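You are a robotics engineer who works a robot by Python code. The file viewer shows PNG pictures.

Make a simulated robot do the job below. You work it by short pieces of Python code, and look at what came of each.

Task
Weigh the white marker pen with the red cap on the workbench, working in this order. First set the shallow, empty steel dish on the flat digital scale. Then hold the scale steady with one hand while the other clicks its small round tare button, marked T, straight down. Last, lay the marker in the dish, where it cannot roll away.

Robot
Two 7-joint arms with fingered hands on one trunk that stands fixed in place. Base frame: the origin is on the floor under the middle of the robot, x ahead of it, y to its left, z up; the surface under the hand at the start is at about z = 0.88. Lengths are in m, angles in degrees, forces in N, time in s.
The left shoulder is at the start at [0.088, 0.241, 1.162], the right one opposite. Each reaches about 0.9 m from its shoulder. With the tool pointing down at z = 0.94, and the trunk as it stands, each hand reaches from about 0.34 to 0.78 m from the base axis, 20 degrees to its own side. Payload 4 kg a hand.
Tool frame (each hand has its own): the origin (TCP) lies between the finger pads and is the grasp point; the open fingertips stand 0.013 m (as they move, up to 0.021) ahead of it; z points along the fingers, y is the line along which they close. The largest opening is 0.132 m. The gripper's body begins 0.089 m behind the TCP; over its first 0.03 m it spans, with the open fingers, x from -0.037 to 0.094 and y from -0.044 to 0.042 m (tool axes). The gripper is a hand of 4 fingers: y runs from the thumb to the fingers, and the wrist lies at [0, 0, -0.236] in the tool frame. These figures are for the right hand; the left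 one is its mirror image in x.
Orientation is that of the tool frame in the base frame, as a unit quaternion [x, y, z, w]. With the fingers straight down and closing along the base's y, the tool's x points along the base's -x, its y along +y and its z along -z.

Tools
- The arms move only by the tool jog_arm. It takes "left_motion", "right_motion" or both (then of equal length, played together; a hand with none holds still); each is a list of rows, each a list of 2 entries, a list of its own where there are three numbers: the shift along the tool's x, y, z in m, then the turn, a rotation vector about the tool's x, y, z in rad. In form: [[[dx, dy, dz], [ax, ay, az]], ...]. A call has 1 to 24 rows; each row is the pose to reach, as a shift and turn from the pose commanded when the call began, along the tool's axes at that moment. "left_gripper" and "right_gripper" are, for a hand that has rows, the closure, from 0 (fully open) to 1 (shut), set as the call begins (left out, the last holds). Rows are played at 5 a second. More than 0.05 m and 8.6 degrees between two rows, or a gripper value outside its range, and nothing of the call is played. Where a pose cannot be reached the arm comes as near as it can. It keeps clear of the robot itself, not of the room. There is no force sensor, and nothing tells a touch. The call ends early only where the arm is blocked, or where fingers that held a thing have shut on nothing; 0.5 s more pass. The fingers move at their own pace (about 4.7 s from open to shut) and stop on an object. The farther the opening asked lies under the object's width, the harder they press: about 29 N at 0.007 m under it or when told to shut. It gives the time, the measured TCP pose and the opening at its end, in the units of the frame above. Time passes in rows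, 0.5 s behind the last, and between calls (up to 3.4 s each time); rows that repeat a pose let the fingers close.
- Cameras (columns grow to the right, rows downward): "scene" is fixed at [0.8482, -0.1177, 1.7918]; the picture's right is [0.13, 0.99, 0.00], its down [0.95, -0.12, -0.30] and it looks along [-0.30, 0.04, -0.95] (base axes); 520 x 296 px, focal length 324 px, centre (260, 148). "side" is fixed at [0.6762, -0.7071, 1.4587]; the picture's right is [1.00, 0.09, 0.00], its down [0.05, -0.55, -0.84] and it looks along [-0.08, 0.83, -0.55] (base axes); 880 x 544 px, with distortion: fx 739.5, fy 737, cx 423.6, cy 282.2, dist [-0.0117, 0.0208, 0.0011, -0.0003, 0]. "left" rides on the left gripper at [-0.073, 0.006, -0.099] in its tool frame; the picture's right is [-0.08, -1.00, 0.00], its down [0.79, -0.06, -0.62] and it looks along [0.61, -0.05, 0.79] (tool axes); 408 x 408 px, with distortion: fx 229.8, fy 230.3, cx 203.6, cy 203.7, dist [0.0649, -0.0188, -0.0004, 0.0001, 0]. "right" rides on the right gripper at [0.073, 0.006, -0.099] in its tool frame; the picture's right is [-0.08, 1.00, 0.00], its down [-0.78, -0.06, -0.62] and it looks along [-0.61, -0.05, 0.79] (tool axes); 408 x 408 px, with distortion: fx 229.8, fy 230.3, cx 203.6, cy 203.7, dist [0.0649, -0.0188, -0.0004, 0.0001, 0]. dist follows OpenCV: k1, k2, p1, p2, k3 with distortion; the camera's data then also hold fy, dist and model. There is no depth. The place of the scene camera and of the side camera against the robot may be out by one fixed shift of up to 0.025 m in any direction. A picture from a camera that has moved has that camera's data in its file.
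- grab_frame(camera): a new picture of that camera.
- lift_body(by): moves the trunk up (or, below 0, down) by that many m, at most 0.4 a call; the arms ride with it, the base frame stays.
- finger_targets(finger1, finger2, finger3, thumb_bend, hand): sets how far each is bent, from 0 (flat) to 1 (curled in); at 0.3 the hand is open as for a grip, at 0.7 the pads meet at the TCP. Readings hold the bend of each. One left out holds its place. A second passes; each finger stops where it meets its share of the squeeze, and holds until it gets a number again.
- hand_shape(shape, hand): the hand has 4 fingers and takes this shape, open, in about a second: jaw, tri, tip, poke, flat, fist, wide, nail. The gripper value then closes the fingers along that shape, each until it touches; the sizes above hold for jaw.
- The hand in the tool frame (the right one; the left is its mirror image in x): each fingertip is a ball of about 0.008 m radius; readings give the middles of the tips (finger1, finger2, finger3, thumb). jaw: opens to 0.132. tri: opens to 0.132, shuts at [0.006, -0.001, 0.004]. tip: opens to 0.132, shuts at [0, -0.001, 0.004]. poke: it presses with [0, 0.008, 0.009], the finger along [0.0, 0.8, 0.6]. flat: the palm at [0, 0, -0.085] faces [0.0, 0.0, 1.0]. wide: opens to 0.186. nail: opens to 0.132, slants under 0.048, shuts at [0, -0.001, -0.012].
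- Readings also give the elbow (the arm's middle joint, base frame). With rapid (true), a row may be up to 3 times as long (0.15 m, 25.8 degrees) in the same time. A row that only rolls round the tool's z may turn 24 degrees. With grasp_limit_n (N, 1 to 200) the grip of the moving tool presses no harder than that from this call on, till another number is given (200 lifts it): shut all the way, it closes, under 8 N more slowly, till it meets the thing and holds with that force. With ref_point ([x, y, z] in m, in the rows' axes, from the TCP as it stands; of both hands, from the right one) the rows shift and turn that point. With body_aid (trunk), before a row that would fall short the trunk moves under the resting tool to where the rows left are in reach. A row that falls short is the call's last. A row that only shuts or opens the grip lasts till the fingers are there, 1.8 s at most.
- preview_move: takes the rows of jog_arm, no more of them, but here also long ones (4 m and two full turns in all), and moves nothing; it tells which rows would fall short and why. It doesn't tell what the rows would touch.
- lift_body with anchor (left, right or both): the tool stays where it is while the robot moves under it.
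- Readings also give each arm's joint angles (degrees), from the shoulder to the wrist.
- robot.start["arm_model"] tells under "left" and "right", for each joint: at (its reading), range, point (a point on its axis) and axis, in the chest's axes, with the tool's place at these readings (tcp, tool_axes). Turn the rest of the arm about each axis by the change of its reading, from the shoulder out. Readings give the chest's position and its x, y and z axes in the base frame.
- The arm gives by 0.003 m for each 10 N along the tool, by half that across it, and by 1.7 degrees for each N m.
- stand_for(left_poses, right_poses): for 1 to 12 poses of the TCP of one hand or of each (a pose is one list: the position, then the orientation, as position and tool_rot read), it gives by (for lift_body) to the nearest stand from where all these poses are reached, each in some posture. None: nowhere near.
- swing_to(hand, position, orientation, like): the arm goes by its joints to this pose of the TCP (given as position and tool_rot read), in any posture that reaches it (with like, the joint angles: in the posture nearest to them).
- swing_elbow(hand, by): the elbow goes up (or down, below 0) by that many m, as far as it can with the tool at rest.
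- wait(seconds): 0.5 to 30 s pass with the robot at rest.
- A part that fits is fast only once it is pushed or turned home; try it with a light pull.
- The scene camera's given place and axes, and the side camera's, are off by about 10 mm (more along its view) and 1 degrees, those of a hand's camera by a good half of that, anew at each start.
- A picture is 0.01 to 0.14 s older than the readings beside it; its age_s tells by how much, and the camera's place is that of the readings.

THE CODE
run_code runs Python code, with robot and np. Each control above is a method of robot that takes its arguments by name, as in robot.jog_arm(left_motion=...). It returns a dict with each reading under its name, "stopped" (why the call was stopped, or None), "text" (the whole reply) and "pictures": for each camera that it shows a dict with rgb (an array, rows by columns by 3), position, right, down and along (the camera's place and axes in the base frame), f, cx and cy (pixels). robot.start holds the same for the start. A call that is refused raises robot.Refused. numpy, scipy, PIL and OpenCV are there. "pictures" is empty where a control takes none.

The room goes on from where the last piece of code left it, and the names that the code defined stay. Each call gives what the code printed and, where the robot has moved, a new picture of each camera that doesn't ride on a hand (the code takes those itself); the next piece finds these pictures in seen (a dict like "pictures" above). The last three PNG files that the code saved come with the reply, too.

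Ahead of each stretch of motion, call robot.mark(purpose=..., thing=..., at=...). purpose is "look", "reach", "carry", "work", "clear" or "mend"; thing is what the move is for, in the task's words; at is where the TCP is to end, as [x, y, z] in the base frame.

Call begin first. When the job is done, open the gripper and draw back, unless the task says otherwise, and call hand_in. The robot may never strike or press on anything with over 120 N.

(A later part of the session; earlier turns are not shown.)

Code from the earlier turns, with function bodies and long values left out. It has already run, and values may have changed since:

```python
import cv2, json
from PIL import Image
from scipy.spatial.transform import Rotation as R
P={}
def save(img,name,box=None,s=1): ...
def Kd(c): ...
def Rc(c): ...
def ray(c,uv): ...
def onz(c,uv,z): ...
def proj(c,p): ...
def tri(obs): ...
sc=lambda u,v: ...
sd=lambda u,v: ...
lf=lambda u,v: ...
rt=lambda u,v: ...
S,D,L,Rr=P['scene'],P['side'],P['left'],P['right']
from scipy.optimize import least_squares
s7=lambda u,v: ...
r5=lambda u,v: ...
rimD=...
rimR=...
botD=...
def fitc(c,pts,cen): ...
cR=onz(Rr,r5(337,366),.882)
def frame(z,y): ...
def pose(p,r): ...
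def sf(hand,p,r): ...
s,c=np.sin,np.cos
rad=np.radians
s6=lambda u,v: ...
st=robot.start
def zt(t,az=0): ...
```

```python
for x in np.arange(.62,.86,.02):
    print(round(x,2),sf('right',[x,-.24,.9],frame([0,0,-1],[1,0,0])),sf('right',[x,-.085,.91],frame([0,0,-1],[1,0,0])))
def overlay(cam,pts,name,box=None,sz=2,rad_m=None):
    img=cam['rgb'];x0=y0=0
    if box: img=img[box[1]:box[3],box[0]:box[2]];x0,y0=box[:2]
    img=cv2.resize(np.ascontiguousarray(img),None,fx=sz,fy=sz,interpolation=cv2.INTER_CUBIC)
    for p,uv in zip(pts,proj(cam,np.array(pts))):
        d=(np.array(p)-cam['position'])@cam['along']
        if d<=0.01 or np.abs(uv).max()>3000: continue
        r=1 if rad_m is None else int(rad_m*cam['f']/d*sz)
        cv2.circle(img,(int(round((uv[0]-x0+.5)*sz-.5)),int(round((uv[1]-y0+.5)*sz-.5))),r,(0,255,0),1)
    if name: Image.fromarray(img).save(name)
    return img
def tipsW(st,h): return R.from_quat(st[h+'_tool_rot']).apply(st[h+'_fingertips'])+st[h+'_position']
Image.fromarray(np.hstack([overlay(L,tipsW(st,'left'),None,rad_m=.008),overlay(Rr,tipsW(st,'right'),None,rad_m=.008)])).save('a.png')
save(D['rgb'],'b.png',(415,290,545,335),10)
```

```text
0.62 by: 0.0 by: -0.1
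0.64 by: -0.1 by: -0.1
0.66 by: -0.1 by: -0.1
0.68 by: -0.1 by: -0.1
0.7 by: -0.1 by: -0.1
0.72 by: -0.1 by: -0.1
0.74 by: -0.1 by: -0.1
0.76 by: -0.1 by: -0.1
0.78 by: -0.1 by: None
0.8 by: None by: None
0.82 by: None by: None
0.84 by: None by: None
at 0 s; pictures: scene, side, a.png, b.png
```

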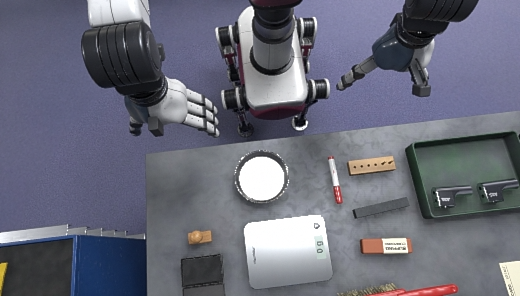

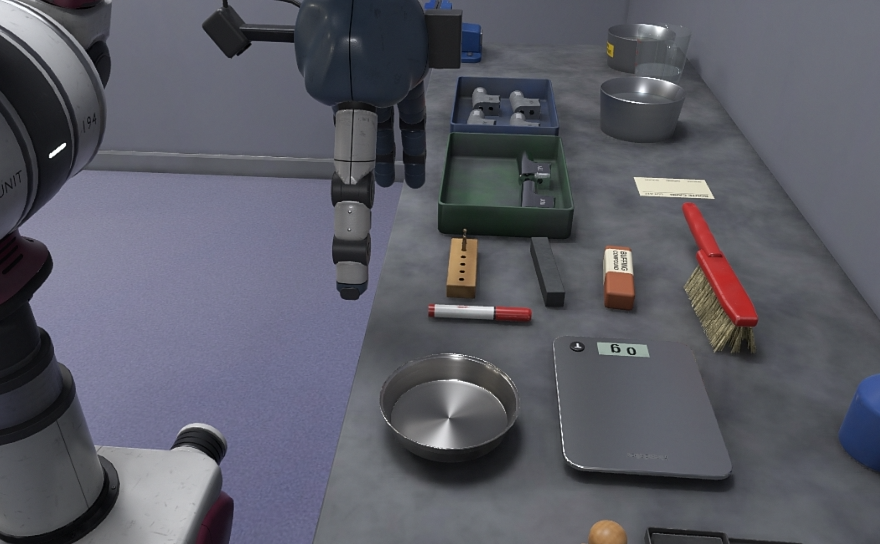

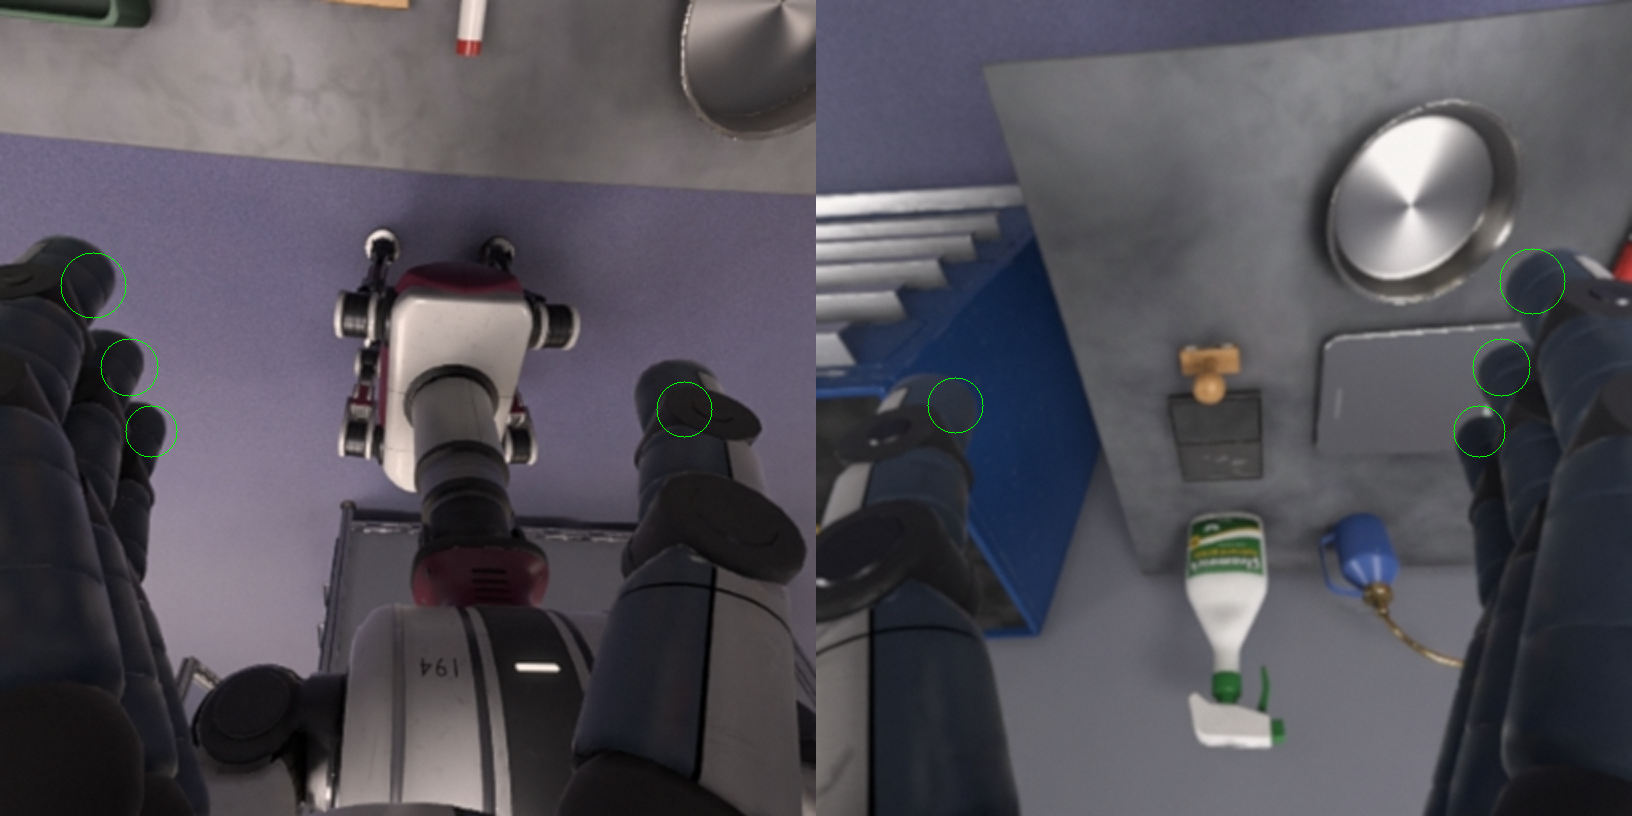

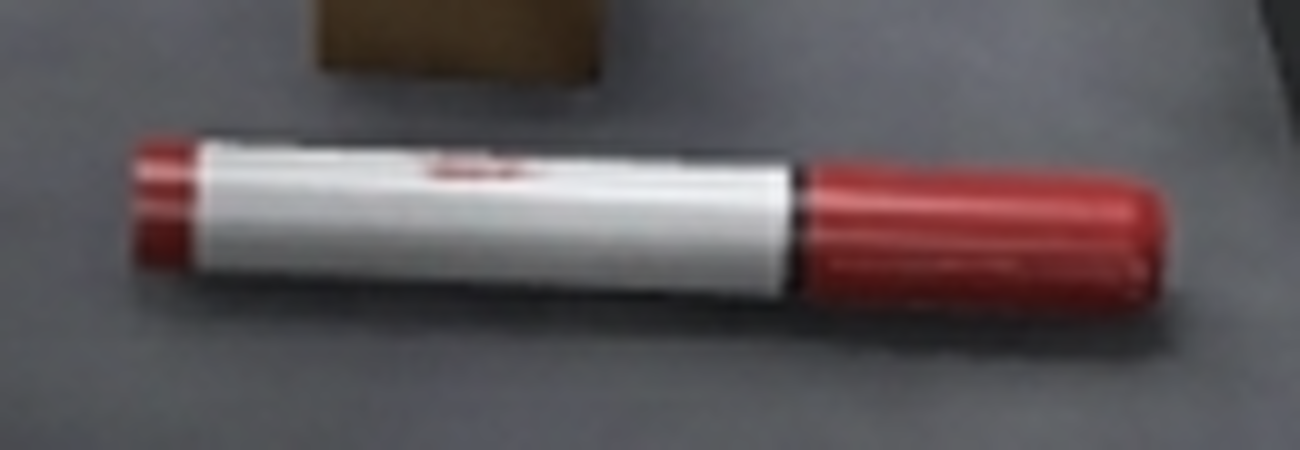

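```python
HIST=[(robot.start,dict(P))]
def snap(st):
    Q={c:robot.grab_frame(camera=c)['pictures'][c] for c in ['scene','side','left','right']}
    HIST.append((st,Q));return Q
robot.mark(purpose='reach',thing='steel dish',at=[0.568,-0.111,0.903])
st=robot.lift_body(by=-0.165)
print(st['text'])
Q=snap(st)
save(np.hstack([Q['left']['rgb'],Q['right']['rgb']]),'c.png',None,2)
```

```text
clock: 2.6
left_position: [0.5356, 0.1368, 1.051]
left_tool_rot: [-0.001, 1.0, 0.002, 0.0]
left_opening: 0.1319
left_shape: jaw
left_bend: [0.3, 0.3, 0.3, 0.3]
left_fingertips: [[-0.0226, 0.0748, 0.0046], [0.0003, 0.0741, 0.0056], [0.0227, 0.0741, 0.0054], [0.0004, -0.0756, 0.0032]]
left_joint angles: [169.9, 35.7, 89.2, 102.9, -50.0, -104.7, 162.4]
left_elbow: [0.42, 0.4167, 1.1891]
right_position: [0.5846, -0.2728, 1.0572]
right_tool_rot: [0.0, 1.0, 0.0, 0.004]
right_opening: 0.1321
right_shape: jaw
right_bend: [0.3, 0.3, 0.3, 0.3]
right_fingertips: [[0.0232, 0.0741, 0.0053], [-0.0002, 0.0738, 0.0047], [-0.0229, 0.0741, 0.0051], [-0.0001, -0.0747, 0.0036]]
right_joint angles: [169.9, 49.0, 84.6, 95.5, -58.4, -113.2, -38.3]
right_elbow: [0.385, -0.4804, 1.1538]
trunk travel left (down, up): [-0.011, 0.34]
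chest position: [0.1879, -0.0001, 0.9994]
chest axes: [[0.7969, 0.0002, -0.6042], [0.0, 1.0, 0.0002], [0.6042, -0.0002, 0.7969]]
at 3 s; pictures: scene, side, c.png
```

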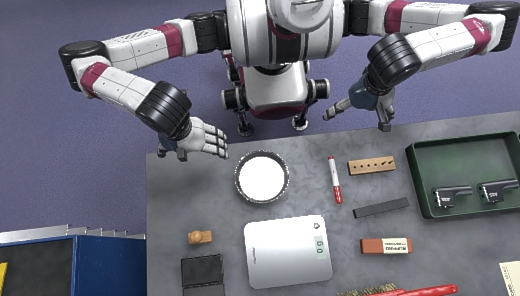

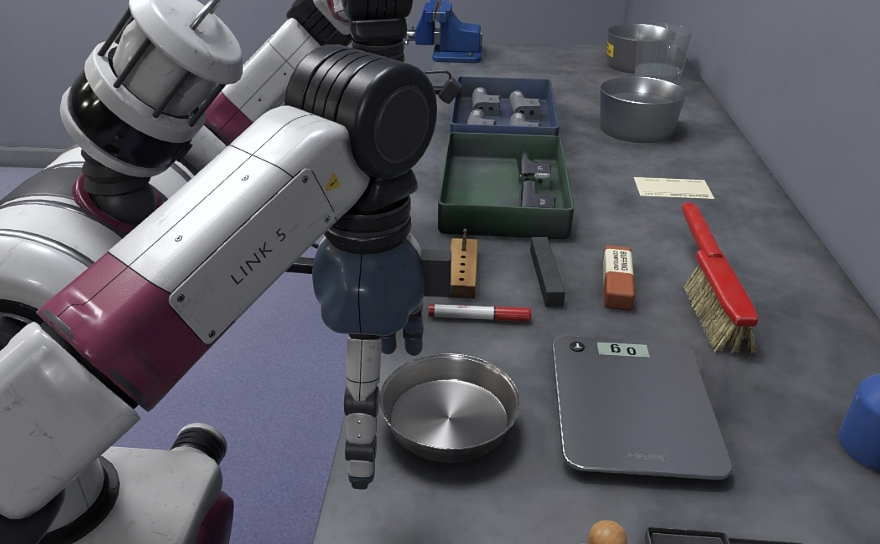

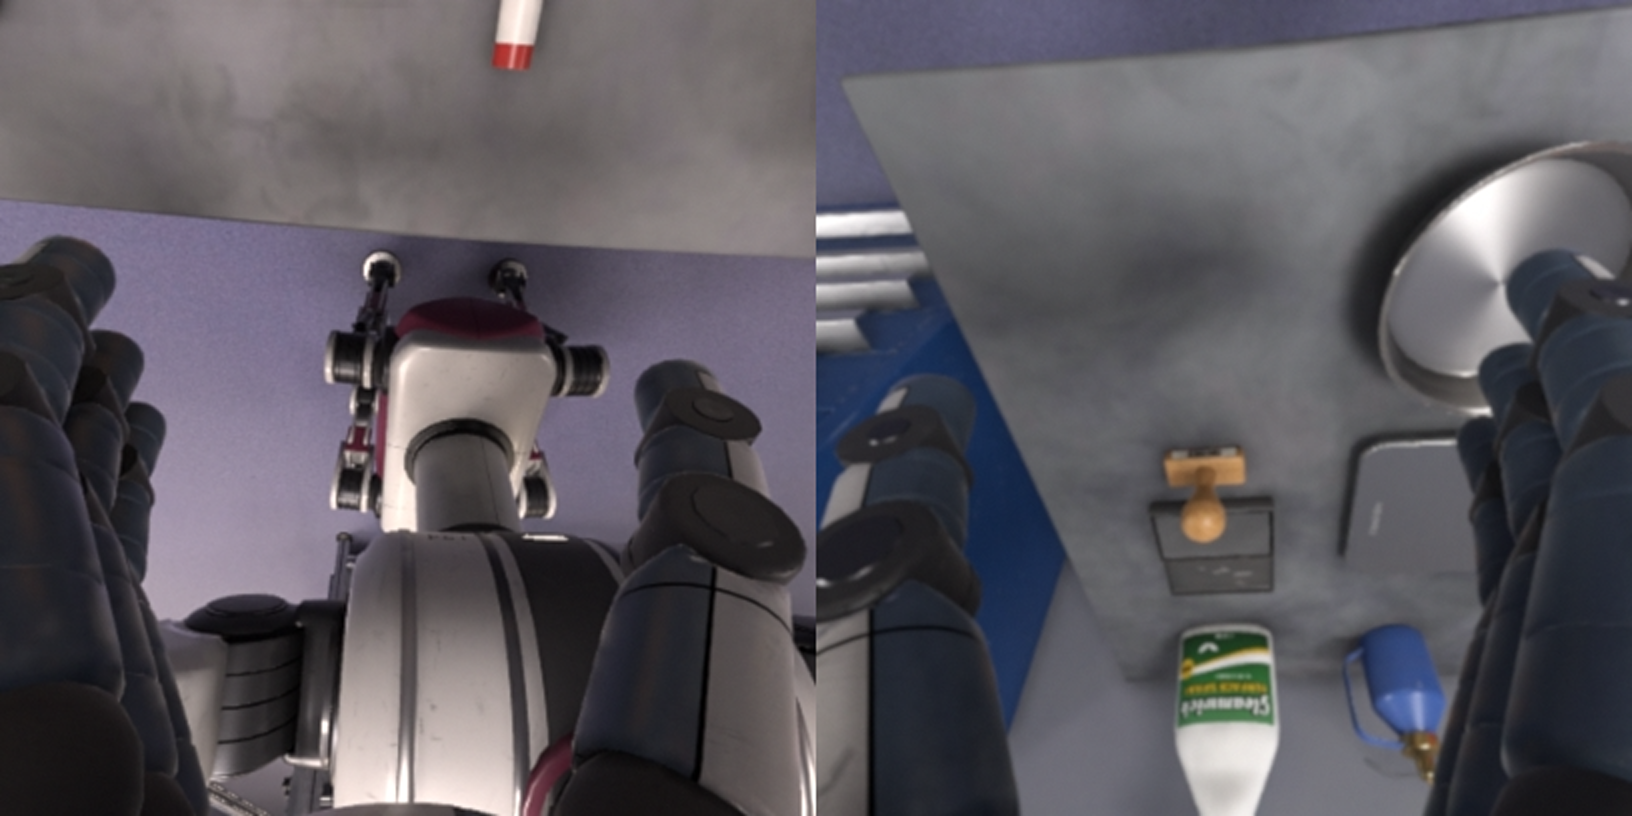

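```python
OBS=[ # (hist idx, cam, name, uv)
(0,'scene','dish',sc(309,242)),(0,'side','dish',s7(553,546)),(0,'left','dish',lf(783,3)),(0,'right','dish',r5(337,366)),(1,'right','dish',rt(1502,282)),
(0,'scene','tc',(146,153.3)),(0,'right','tc',rt(984,65)),(1,'right','tc',rt(841,79)),
(0,'scene','knob',(194.7,237)),(0,'side','knob',(607.3,539)),(0,'right','knob',rt(1209,388)),(1,'right','knob',rt(1204,521)),
(0,'scene','T',sc(584,479)),(0,'side','T',s6(224,157)),
(0,'scene','tail',sc(653,131)),(0,'side','tail',(427.8,310.2)),(0,'left','tail',lf(468,53)),(1,'left','tail',lf(511,68)),
(0,'scene','cap',sc(696,368)),(0,'side','cap',(531.4,314.3)),
(0,'scene','d1',sc(607,528)),(0,'side','d1',s6(341,131)),(0,'scene','d2',sc(630,641)),(0,'side','d2',s6(641,149)),
(0,'side','right2',(414.7,178.7)),(0,'side','right1',(384.3,177.5)),(1,'side','right2',(413.5,346)),(1,'side','right1',(388.5,345)),
(0,'scene','right0',(100+918/8-.5,50+487/8-.5)),(0,'scene','right2',(100+932/8-.5,50+672/8-.5)),(0,'scene','left3',(320+165/8-.5,688/8-.5)),
(1,'scene','right2',(224.5,155.5)),(1,'scene','left3',(327,115.5)),(0,'side','right3',(351.5,284)),(1,'side','right3',(361,476)),
]
def montage(obs,name,w=12,z=8,cols=7):
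    tiles=[]
    for i,cn,nm,uv in obs:
        im=HIST[i][1][cn]['rgb']
        M=np.array([[z,0,w*z-uv[0]*z],[0,z,w*z-uv[1]*z]],float)
        t=cv2.warpAffine(np.ascontiguousarray(im),M,(2*w*z,2*w*z),flags=cv2.INTER_CUBIC)
        t=(255*(t/255.)**.75).astype(np.uint8)
        cv2.drawMarker(t,(w*z,w*z),(0,255,0),cv2.MARKER_CROSS,16,1)
        cv2.putText(t,f'{i} {cn} {nm}',(2,12),0,.45,(255,255,0),1);tiles.append(t)
    while len(tiles)%cols: tiles.append(tiles[0]*0)
    Image.fromarray(np.vstack([np.hstack(tiles[k:k+cols]) for k in range(0,len(tiles),cols)])).save(name)
montage(OBS,'a.png',w=16,z=7)
```

```text
at 3 s; pictures: a.png
```

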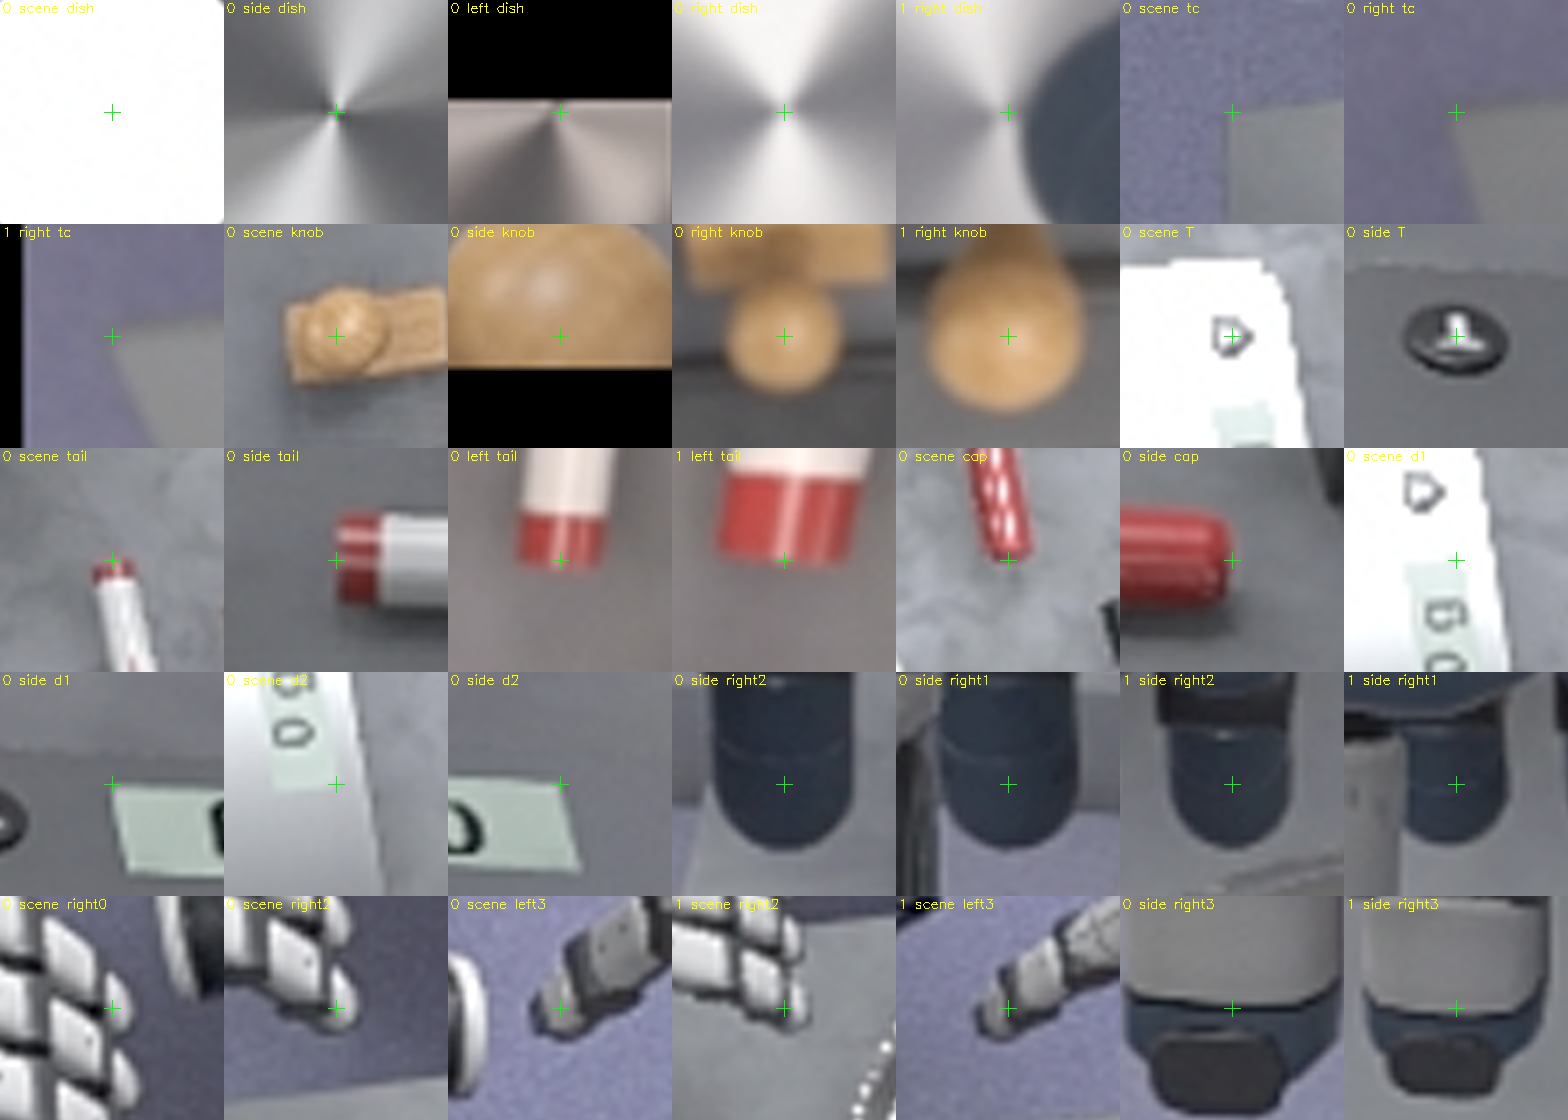

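```python
def adj(i,cn,nm,du,dv):
    for k,o in enumerate(OBS):
        if o[:3]==(i,cn,nm): OBS[k]=(i,cn,nm,(o[3][0]+du,o[3][1]+dv))
adj(0,'left','dish',-.5,0);adj(0,'scene','tc',-.5,0);adj(0,'right','tc',-.5,0);adj(1,'right','tc',-.3,-.3)
adj(0,'scene','knob',1,-.8);adj(0,'side','knob',0.7,0.5);adj(1,'right','knob',-.4,-.3);adj(0,'right','knob',0,-.2);adj(0,'side','tail',0,-.2);adj(0,'left','tail',0,.7)
adj(0,'scene','left3',-1,1.2);adj(1,'scene','left3',-1.8,1.3);adj(0,'side','right3',-.8,0);adj(1,'side','right3',-.7,0);adj(0,'scene','d2',0,.4)
# finger tips in the hand cameras (centres of the round ends)
OBS+=[(0,'right','right0',rt(1540,285)),(0,'right','right1',rt(1508,372)),(0,'right','right2',rt(1482,443)),(0,'right','right3',rt(938,410)),
      (0,'left','left0',lf(80,273)),(0,'left','left1',lf(115,360)),(0,'left','left2',lf(140,428)),(0,'left','left3',lf(672,397))]
CN=['scene','side','left','right']
CAL={k:np.zeros(6) for k in CN}
def corr(cam,x):
    o=dict(cam);M=Rc(cam)
    o['position']=np.array(cam['position'])+M.T@x[:3]
    M2=(M.T@R.from_rotvec(x[3:]).as_matrix()).T
    o['right'],o['down'],o['along']=M2;return o
def C(i,cn): return corr(HIST[i][1][cn],CAL[cn])
EXTRA=[lambda p:(p['dish'][2]-p['tc'][2]-.002)/.001,lambda p:(p['tail'][2]-p['tc'][2]-.009)/.001,lambda p:(p['cap'][2]-p['tc'][2]-.010)/.001,
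       lambda p:(p['d1'][2]-p['d2'][2])/.0005,lambda p:(p['tc'][2]-.88)/.004]
def BA(verbose=True):
    global PT
    istip=lambda n:n[:-1] in('left','right')
    names=sorted({o[2] for o in OBS if not istip(o[2])})
    p0=[tri([(C(o[0],o[1]),o[3]) for o in OBS if o[2]==n])[0] for n in names]
    def un(x): return {k:x[6*j:6*j+6] for j,k in enumerate(CN)},{n:x[24+3*j:27+3*j] for j,n in enumerate(names)}
    def f(x,raw=False):
        cal,pt=un(x);r=[]
        for i,cn,nm,uv in OBS:
            cam=corr(HIST[i][1][cn],cal[cn])
            p=tipsW(HIST[i][0],nm[:-1])[int(nm[-1])] if istip(nm) else pt[nm]
            d=np.linalg.norm(p-cam['position'])
            sg=np.hypot(.5 if cn in CN[:2] else .8,(.0015 if istip(nm) else .0003)*cam['f']/d)
            e=proj(cam,p)[0]-uv
            if raw: r.append((i,cn,nm,np.round(e,1)))
            else: r+=list(e/sg)
        if raw: return r
        for k in CN: r+=list(cal[k][:3]/(.018 if k in CN[:2] else .004))+list(cal[k][3:]/rad(.8 if k in CN[:2] else .45))
        r+=[g(pt) for g in EXTRA]
        return np.array(r)
    res=least_squares(f,np.concatenate([CAL[k] for k in CN]+p0),x_scale=.01,loss='soft_l1',f_scale=2)
    cal,PT=un(res.x);CAL.update(cal)
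    sdv=np.sqrt(np.diag(np.linalg.inv(res.jac.T@res.jac)))
    for k in CN: print(k,cal[k][:3],np.degrees(cal[k][3:]))
    for j,n in enumerate(names): print(n,PT[n],sdv[24+3*j:27+3*j])
    if verbose: print([o for o in f(res.x,True) if np.abs(o[3]).max()>1.0])
BA()
```

```text
scene [-0.0212 -0.0167 -0.0059] [-0.0026 -0.358  -0.3337]
side [-0.0194  0.0055 -0.0043] [ 0.5424  0.5002 -0.0819]
left [0.002  0.0016 0.0008] [-0.2585  0.1892  0.2443]
right [ 0.0006 -0.0017  0.0047] [-0.0747  0.2666 -0.2694]
T [0.788  0.0187 0.9014] [0.0014 0.0021 0.0026]
cap [0.7358 0.0918 0.8943] [0.0014 0.002  0.0023]
d1 [0.8128 0.0274 0.9028] [0.0015 0.002  0.0026]
d2 [0.8734 0.0277 0.9028] [0.0017 0.0021 0.0026]
dish [ 0.6377 -0.1113  0.8897] [0.001  0.0013 0.0019]
knob [ 0.7803 -0.3007  0.942 ] [0.0015 0.0013 0.0018]
tail [0.5985 0.0926 0.8927] [0.001  0.0011 0.0022]
tc [ 0.519  -0.4442  0.8846] [0.0015 0.0023 0.0022]
[(0, 'left', 'tail', array([ 1.7, -0. ])), (0, 'side', 'right2', array([-1.2,  0.8])), (1, 'side', 'right2', array([-0. ,  2.9])), (1, 'side', 'right1', array([-0.5,  2.4])), (0, 'scene', 'left3', array([ 1. , -1.1])), (0, 'side', 'right3', array([ 1.1, -4.2])), (1, 'side', 'right3', array([ 1.8, -3.5])), (0, 'right', 'right2', array([ 0.6, -2.1])), (0, 'left', 'left0', array([-1.2,  1. ])), (0, 'left', 'left2', array([ 0.1, -1.4])), (0, 'left', 'left3', array([2. , 1.2]))]
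at 3 s; pictures: none, as the robot has not moved
```

```python
from scipy.spatial.transform import Slerp
from scipy.interpolate import PchipInterpolator
CMD={h:(np.array(st[h+'_position']),R.from_quat(st[h+'_tool_rot'])) for h in('left','right')}
def rel(h,p,r):
    p0,r0=CMD[h]; return [[float(v) for v in r0.inv().apply(np.array(p)-p0)],[float(v) for v in (r0.inv()*r).as_rotvec()]]
def path(h,wps,n=None,v=.03,w=7,ease=True):
    ps=[CMD[h][0]]+[np.array(a[0],float) for a in wps];rs=[CMD[h][1]]+[a[1] for a in wps]
    d=[max(np.linalg.norm(ps[i+1]-ps[i])/v,np.degrees((rs[i].inv()*rs[i+1]).magnitude())/w,1e-3) for i in range(len(wps))]
    T=np.r_[0,np.cumsum(d)]
    if n is None: n=int(np.ceil(T[-1]))+(1 if ease else 0)
    wt=np.ones(n)
    if ease and n>2: wt[0]=wt[-1]=.5
    t=np.clip(np.cumsum(wt)/wt.sum()*T[-1],0,T[-1])
    pi=PchipInterpolator(T,np.array(ps));sl=Slerp(T,R.concatenate(rs))
    return [(pi(a),sl(a)) for a in t]
def brief(st,hs=('left','right')):
    print('t',st['clock'],'stopped',st['stopped'],'chest',st['chest position'])
    for h in hs:
        e=np.array(st[h+'_position'])-CMD[h][0]
        er=np.degrees((R.from_quat(st[h+'_tool_rot'])*CMD[h][1].inv()).as_rotvec())
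        print(h,st[h+'_position'],'err',e,np.round(er,2),'open',st[h+'_opening'],st[h+'_bend'],'\n  j',st[h+'_joint angles'],'elbow',st[h+'_elbow'],'\n  tips',st[h+'_fingertips'])
def jog(paths,preview=False,**kw):
    global st
    a={h+'_motion':[rel(h,*q) for q in pp] for h,pp in paths.items()}
    if preview:
        print(len(list(a.values())[0]),'rows',robot.preview_move(**a)['text']);return
    st=robot.jog_arm(**a,**kw)
    for h,pp in paths.items(): CMD[h]=pp[-1]
    extra=[l for l in st['text'].split('\n') if not l.startswith(('left_','right_','clock','trunk','chest'))]
    if extra: print(extra)
    brief(st,paths.keys());return st
AZ=25;u=np.array([c(rad(AZ)),s(rad(AZ)),0])
Rg=frame(zt(20,AZ),u)
dish=np.array([.638,-.1113,0])
g=dish-u*.0745+[0,0,.909]
pre=g-zt(20,AZ)*.02+[0,0,.035]
print(g,pre)
pp=path('right',[(pre+[0,-.03,.035],Slerp([0,1],R.concatenate([CMD['right'][1],Rg]))(.8)),(pre,Rg)],w=5)
jog({'right':pp},preview=True)
pl=np.array([.845,-.092,0])-u*.0745+[0,0,.925]
jog({'right':[(pre,Rg),(g,Rg),(g+[0,0,.05],Rg),(pl+[0,0,.03],Rg),(pl,Rg)]},preview=True)
```

```text
[ 0.5705 -0.1428  0.909 ] [ 0.5643 -0.1457  0.9628]
15 rows every row is in reach
right fingertips at the last pose, as now bent (base frame): [[0.619, -0.094, 0.983], [0.629, -0.115, 0.983], [0.639, -0.136, 0.983], [0.501, -0.174, 0.934]]
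5 rows every row is in reach
right fingertips at the last pose, as now bent (base frame): [[0.832, -0.072, 0.943], [0.842, -0.093, 0.943], [0.852, -0.114, 0.943], [0.714, -0.152, 0.894]]
at 3 s; pictures: scene, side
```

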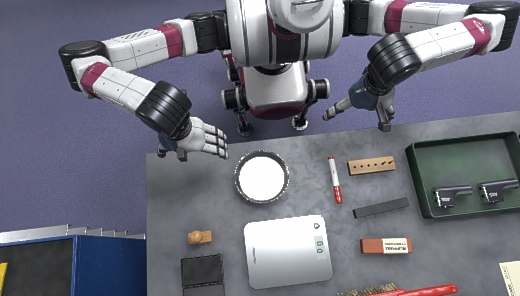

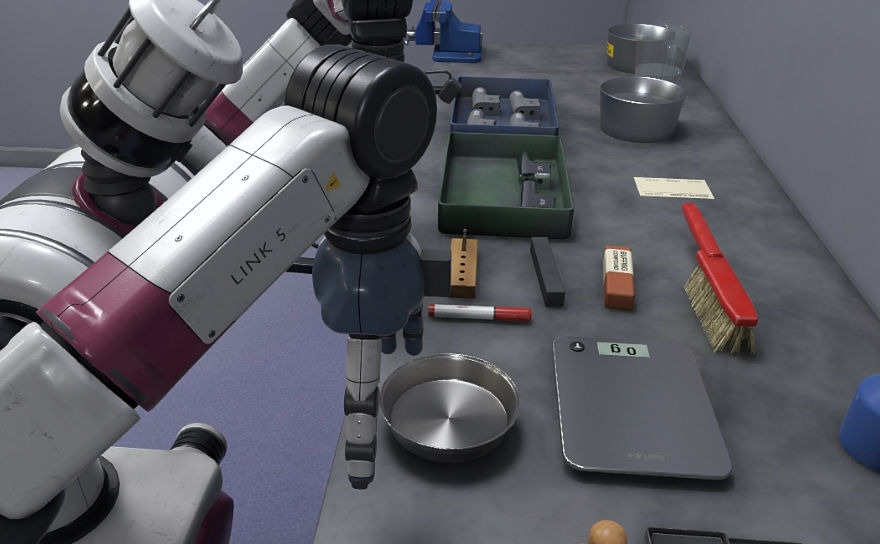

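```python
robot.mark(purpose='reach',thing='steel dish',at=[float(v) for v in g])
jog({'right':pp},right_gripper=0.76)
Q=snap(st)
def circ(cen,r,z,n=48): return [np.array([cen[0]+r*c(a),cen[1]+r*s(a),z]) for a in np.linspace(0,2*np.pi,n,endpoint=False)]
dp=circ(dish,.078,.919)+circ(dish,.0655,.888)+[PT['dish']]
overlay(C(-1,'right'),dp+list(tipsW(st,'right'))+[PT['tc'],PT['knob']],'a.png',sz=3)
```

```text
["right joints allow a turn about the tool's z of: [120.0, -230.0]"]
t 6.0 stopped None chest [0.1876, 0.0002, 0.9986]
right [0.5631, -0.1475, 0.9619] err [-0.0012 -0.0018 -0.0009] [-0.21  0.44  0.1 ] open 0.0314 [0.6, 0.6, 0.6, 0.6] 
  j [154.2, 48.7, 98.6, 125.8, -74.3, -90.9, 55.0] elbow [0.4262, -0.4787, 1.105] 
  tips [[0.0231, 0.0235, 0.0057], [-0.0007, 0.0242, 0.0048], [-0.0231, 0.0242, 0.0047], [0.0004, -0.0252, 0.0041]]
at 6 s; pictures: scene, side, a.png
```

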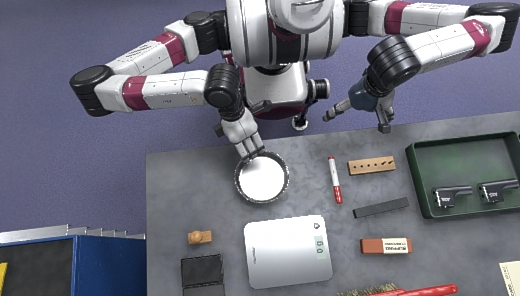

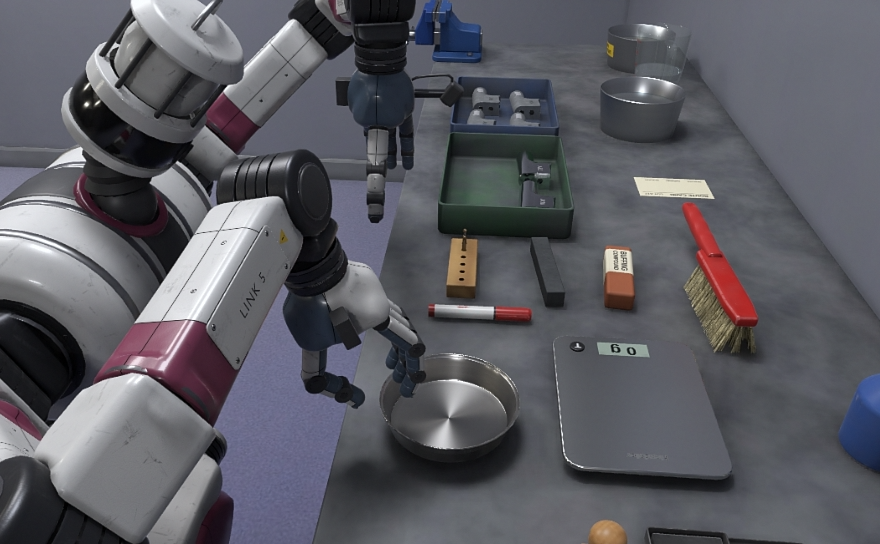

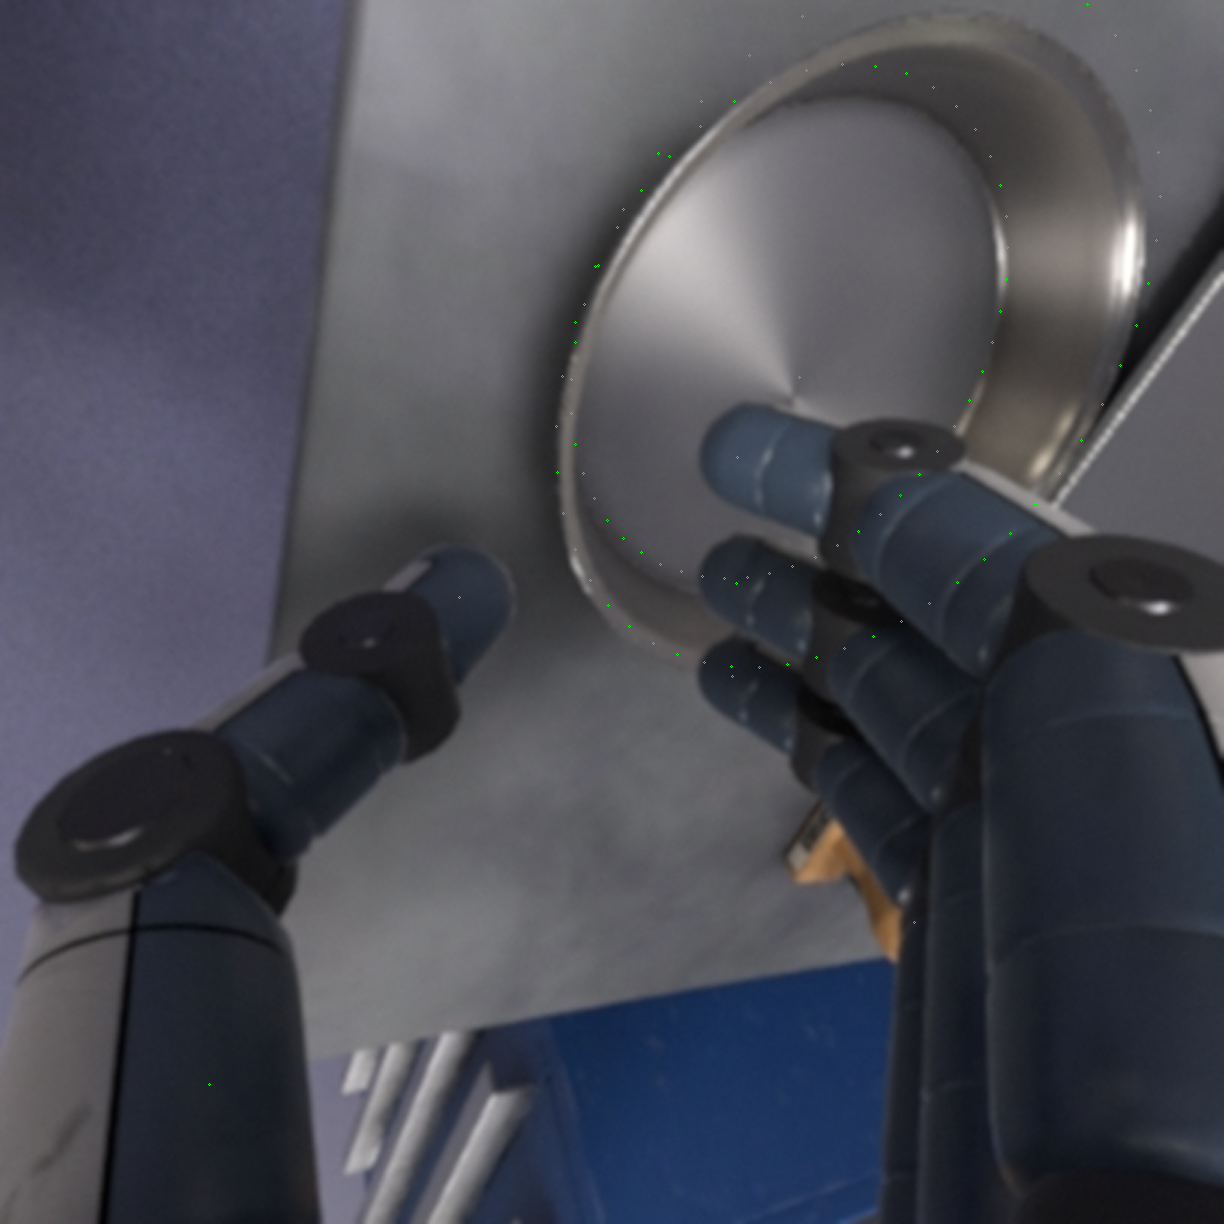

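```python
r=robot.grab_frame(camera='right');print(r['text'][:1200])
z3=lambda u,v:((u+.5)/3-.5,(v+.5)/3-.5)
OBS+=[(2,'right','dish',z3(792,400)),(2,'right','right0',z3(748,454)),(2,'right','right1',z3(739,576)),(2,'right','right2',z3(734,675)),(2,'right','right3',z3(463,597))]
BA()
overlay(C(-1,'side'),list(tipsW(st,'right')),'a.png',box=(280,260,540,470),sz=5,rad_m=.008)
overlay(C(-1,'side'),list(tipsW(st,'left')),'b.png',box=(330,100,450,240),sz=5,rad_m=.008)
```

```text
taken
scene [-0.0174 -0.0146 -0.005 ] [ 0.185  -0.7157 -0.1767]
side [-0.0184  0.0045 -0.0047] [0.428  0.3934 0.1981]
left [0.0015 0.0019 0.0005] [-0.3654  0.4426  0.6925]
right [ 0.0011 -0.0017  0.004 ] [ 0.0387 -0.1286 -0.3063]
T [0.7867 0.0164 0.9008] [0.0014 0.002  0.0025]
cap [0.7347 0.0889 0.8942] [0.0013 0.0019 0.0023]
d1 [0.8116 0.0251 0.902 ] [0.0015 0.0019 0.0024]
d2 [0.872  0.0252 0.9019] [0.0016 0.002  0.0024]
dish [ 0.6362 -0.1153  0.8918] [0.0009 0.0009 0.0015]
knob [ 0.7789 -0.3026  0.9424] [0.0015 0.0013 0.0017]
tail [0.5977 0.0904 0.8927] [0.0009 0.001  0.0022]
tc [ 0.5172 -0.4463  0.8846] [0.0014 0.0022 0.0022]
[(1, 'right', 'dish', array([-1.5,  0.2])), (0, 'side', 'right2', array([-1.5,  0.6])), (1, 'side', 'right2', array([0.6, 2.4])), (1, 'side', 'right1', array([0.2, 2.1])), (0, 'scene', 'left3', array([ 1.1, -1.4])), (0, 'side', 'right3', array([ 1. , -3.8])), (1, 'side', 'right3', array([ 2.9, -3.7])), (0, 'right', 'right1', array([0.1, 1.2])), (0, 'right', 'right2', array([ 1.1, -1.7])), (0, 'right', 'right3', array([2.4, 0.2])), (0, 'left', 'left0', array([-1.7,  1.1])), (0, 'left', 'left2', array([ 0. , -1.4])), (0, 'left', 'left3', array([ 1.1, -0.8])), (2, 'right', 'dish', array([ 0.9, -1.8])), (2, 'right', 'right0', array([-3.3,  1.7])), (2, 'right', 'right1', array([-0.6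,  2.9]))]
at 6 s; pictures: a.png, b.png
```

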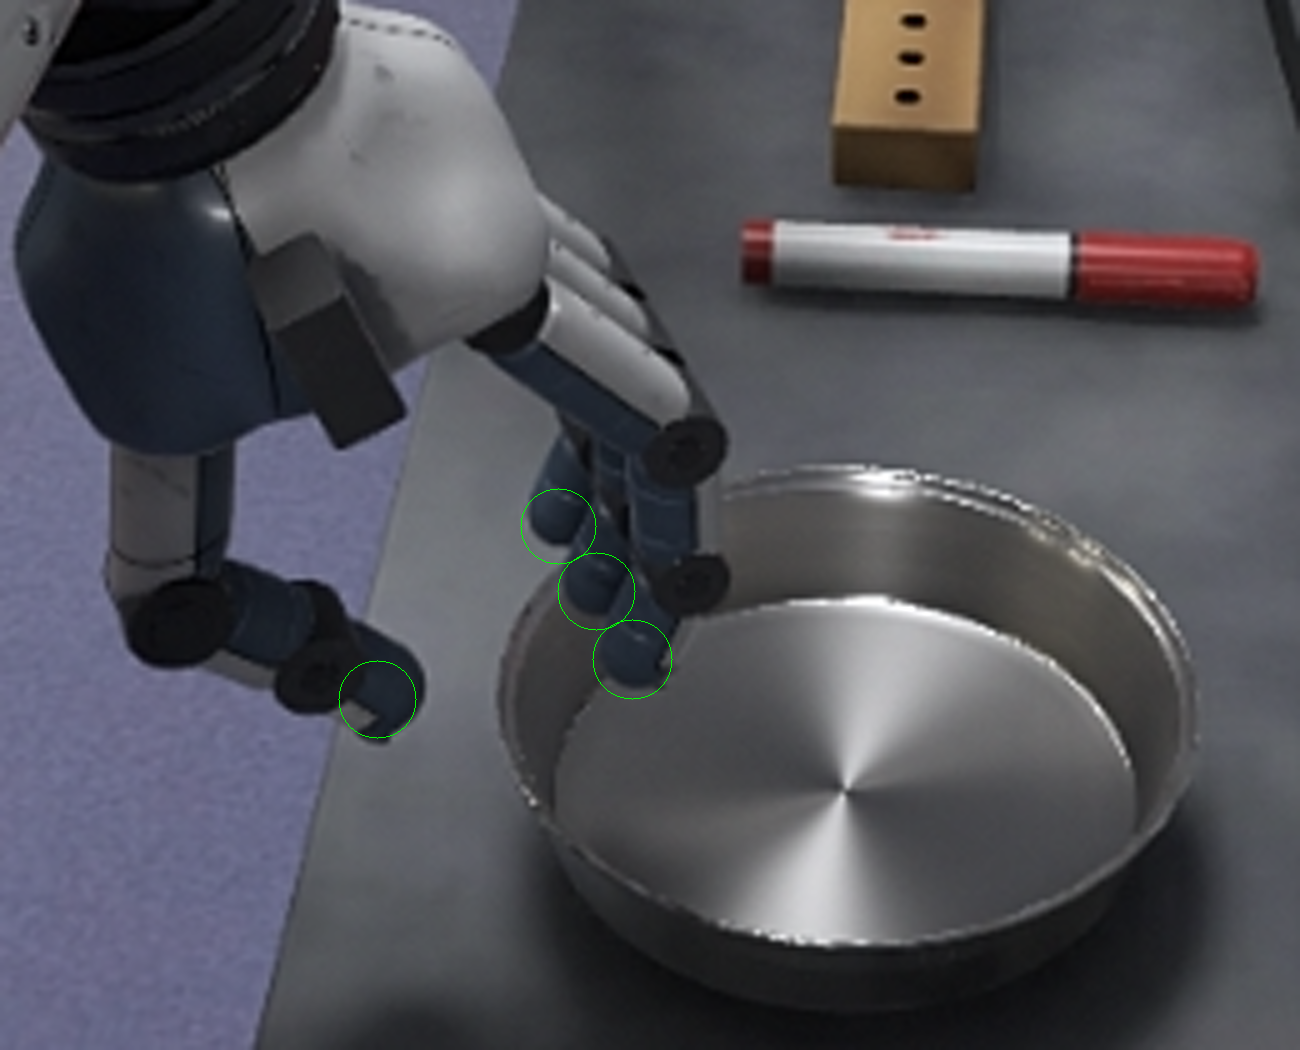

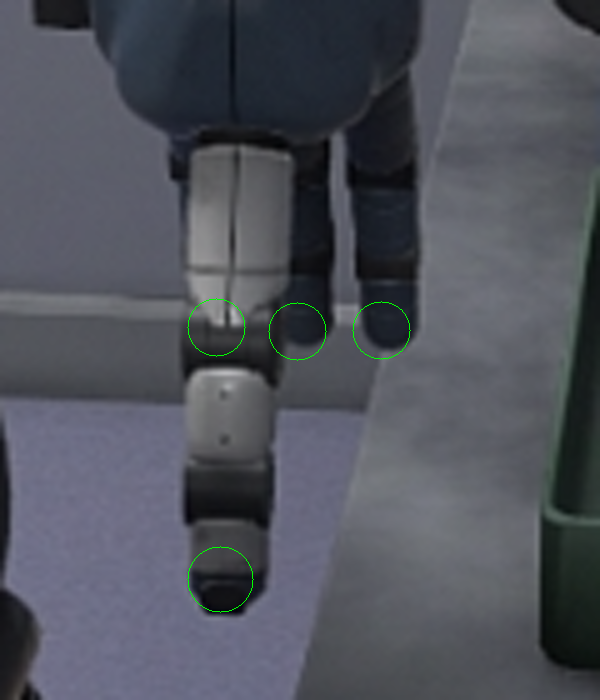

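```python
EXTRA[0]=lambda p:(p['dish'][2]-p['tc'][2]-.003)/.003
s5=lambda u,v:(280+(u+.5)/5-.5,260+(v+.5)/5-.5)
OBS+=[(2,'side','right0',s5(560,514)),(2,'side','right1',s5(597,584)),(2,'side','right2',s5(638,654)),(2,'side','right3',s5(386,686)),
      (2,'side','left0',(330+390/5-.4,100+322/5-.4))]
BA()
rim2=[z3(*p) for p in [(560,450),(570,560),(620,632),(575,340),(620,240),(700,135),(800,62),(900,17),(980,12),(1060,45),(1120,120),(1145,220),(1135,320),(1090,425)]]
bot2=[z3(*p) for p in [(800,105),(870,97),(940,120),(985,180),(1003,260),(990,350),(965,415)]]
cen=PT['dish'][:2]
print('rim',fitc(C(0,'side'),rimD,cen),fitc(C(0,'right'),rimR,cen),fitc(C(2,'right'),rim2,cen))
print('bot',fitc(C(0,'side'),botD,cen),fitc(C(2,'right'),bot2,cen))
print('outer bottom',fitc(C(0,'side'),[s7(*p) for p in [(250,752),(330,805),(450,845),(570,857),(700,842),(820,795),(900,735)]],cen))
def fitcirc(obs):
    f=lambda x:[np.linalg.norm(onz(cm,p,x[2])[:2]-x[:2])-x[3] for cm,pts in obs for p in pts]
    r=least_squares(f,[.64,-.11,.91,.07]);return r.x,np.abs(r.fun).max()
print(fitcirc([(C(0,'side'),rimD),(C(2,'right'),rim2)]),fitcirc([(C(0,'side'),botD),(C(2,'right'),bot2)]))
print(tri([(C(0,'side'),s7(553,546)),(C(2,'right'),z3(792,400))]))
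print(HIST[2][1]['right']['position'],R.from_quat(st['right_tool_rot']).apply([.0733,.006,-.0993])+st['right_position'],r['pictures']['right']['position'])
```

```text
scene [-0.0149 -0.0156 -0.0054] [ 0.1032 -0.9108 -0.3159]
side [-0.0174  0.0011 -0.0049] [0.0806 0.2713 0.0632]
left [0.0009 0.0018 0.0007] [-0.4507  0.6137  0.6815]
right [ 0.0014 -0.0016  0.0043] [ 0.0331 -0.2244 -0.3694]
T [0.7864 0.0168 0.8984] [0.0012 0.002  0.0021]
cap [0.7341 0.0901 0.8904] [0.0011 0.0018 0.0016]
d1 [0.8113 0.0257 0.8996] [0.0013 0.0019 0.002 ]
d2 [0.8719 0.026  0.8995] [0.0014 0.0019 0.002 ]
dish [ 0.6361 -0.1161  0.8917] [0.0007 0.0008 0.0011]
knob [ 0.7795 -0.3028  0.9421] [0.0012 0.0011 0.0015]
tail [0.5971 0.09   0.8893] [0.0008 0.001  0.0014]
tc [ 0.5174 -0.4493  0.8805] [0.0013 0.0018 0.0015]
[(1, 'right', 'dish', array([-1.7,  0.2])), (0, 'side', 'right2', array([-1.1,  0.7])), (1, 'side', 'right2', array([0.9, 1.8])), (1, 'side', 'right1', array([0.4, 1.4])), (0, 'scene', 'left3', array([ 1.2, -1.2])), (0, 'side', 'right3', array([ 0.9, -2.6])), (1, 'side', 'right3', array([ 2.8, -3.9])), (0, 'right', 'right1', array([0.4, 1.2])), (0, 'right', 'right2', array([ 1.4, -1.6])), (0, 'right', 'right3', array([ 2.2, -0.1])), (0, 'left', 'left0', array([-1.6,  0.6])), (0, 'left', 'left2', array([ 0.1, -1.5])), (0, 'left', 'left3', array([ 1.7, -0.9])), (2, 'right', 'right0', array([-3.3,  1.4])), (2, 'right', 'right1', array([-0.5,  2.8])), (2, 'side', 'right0', array([-0.1,  1.1])), (2, 'side', 'right3', array([-1.4,  1.3]))]
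rim (array([0.9215, 0.0756]), np.float64(0.001206832049891804)) (array([0.9187, 0.0757]), np.float64(0.0022761570202737974)) (array([0.9211, 0.0759]), np.float64(0.0010577486525133184))
bot (array([0.8919, 0.0635]), np.float64(0.0005451768031716903)) (array([0.891 , 0.0646]), np.float64(0.0008095862939583309))
outer bottom (array([0.8918, 0.0648]), np.float64(0.0009213032352185097))
(array([ 0.6362, -0.1158,  0.9212,  0.0757]), np.float64(0.0011843717177144053)) (array([ 0.6365, -0.115 ,  0.891 ,  0.0636]), np.float64(0.000668103779897955))
(array([ 0.6361, -0.1167,  0.8922]), [array([-0.3,  0.2]), array([ 0.5, -0.1])])
[ 0.5072 -0.0919  1.0579] [ 0.5071 -0.0928  1.0575] [ 0.5072 -0.0919  1.0579]
at 6 s; pictures: none, as the robot has not moved
```

```python
def ortho(cam,z,xr,yr,res=.001):
    xs=np.arange(xr[0],xr[1],res);ys=np.arange(yr[0],yr[1],res)
    X,Y=np.meshgrid(xs,ys,indexing='ij')
    uv=proj(cam,np.c_[X.ravel(),Y.ravel(),np.full(X.size,z)]).reshape(*X.shape,2).astype(np.float32)
    return cv2.remap(np.ascontiguousarray(cam['rgb']),uv[...,0],uv[...,1],cv2.INTER_CUBIC)
def hp(im):
    g=np.log(im.astype(np.float32).mean(2)+5);return cv2.GaussianBlur(g,(0,0),1.5)-cv2.GaussianBlur(g,(0,0),9)
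vs=[(0,'scene'),(0,'side'),(0,'left'),(1,'left'),(0,'right'),(1,'right'),(2,'right'),(2,'side')]
ims=[np.clip(128+hp(ortho(C(*v),.882,(.49,.82),(-.46,.26)))*1800,0,255).astype(np.uint8) for v in vs]
Image.fromarray(np.vstack([np.hstack(ims[k:k+2]) for k in range(0,8,2)])).save('a.png')
```

```text
at 6 s; pictures: a.png
```

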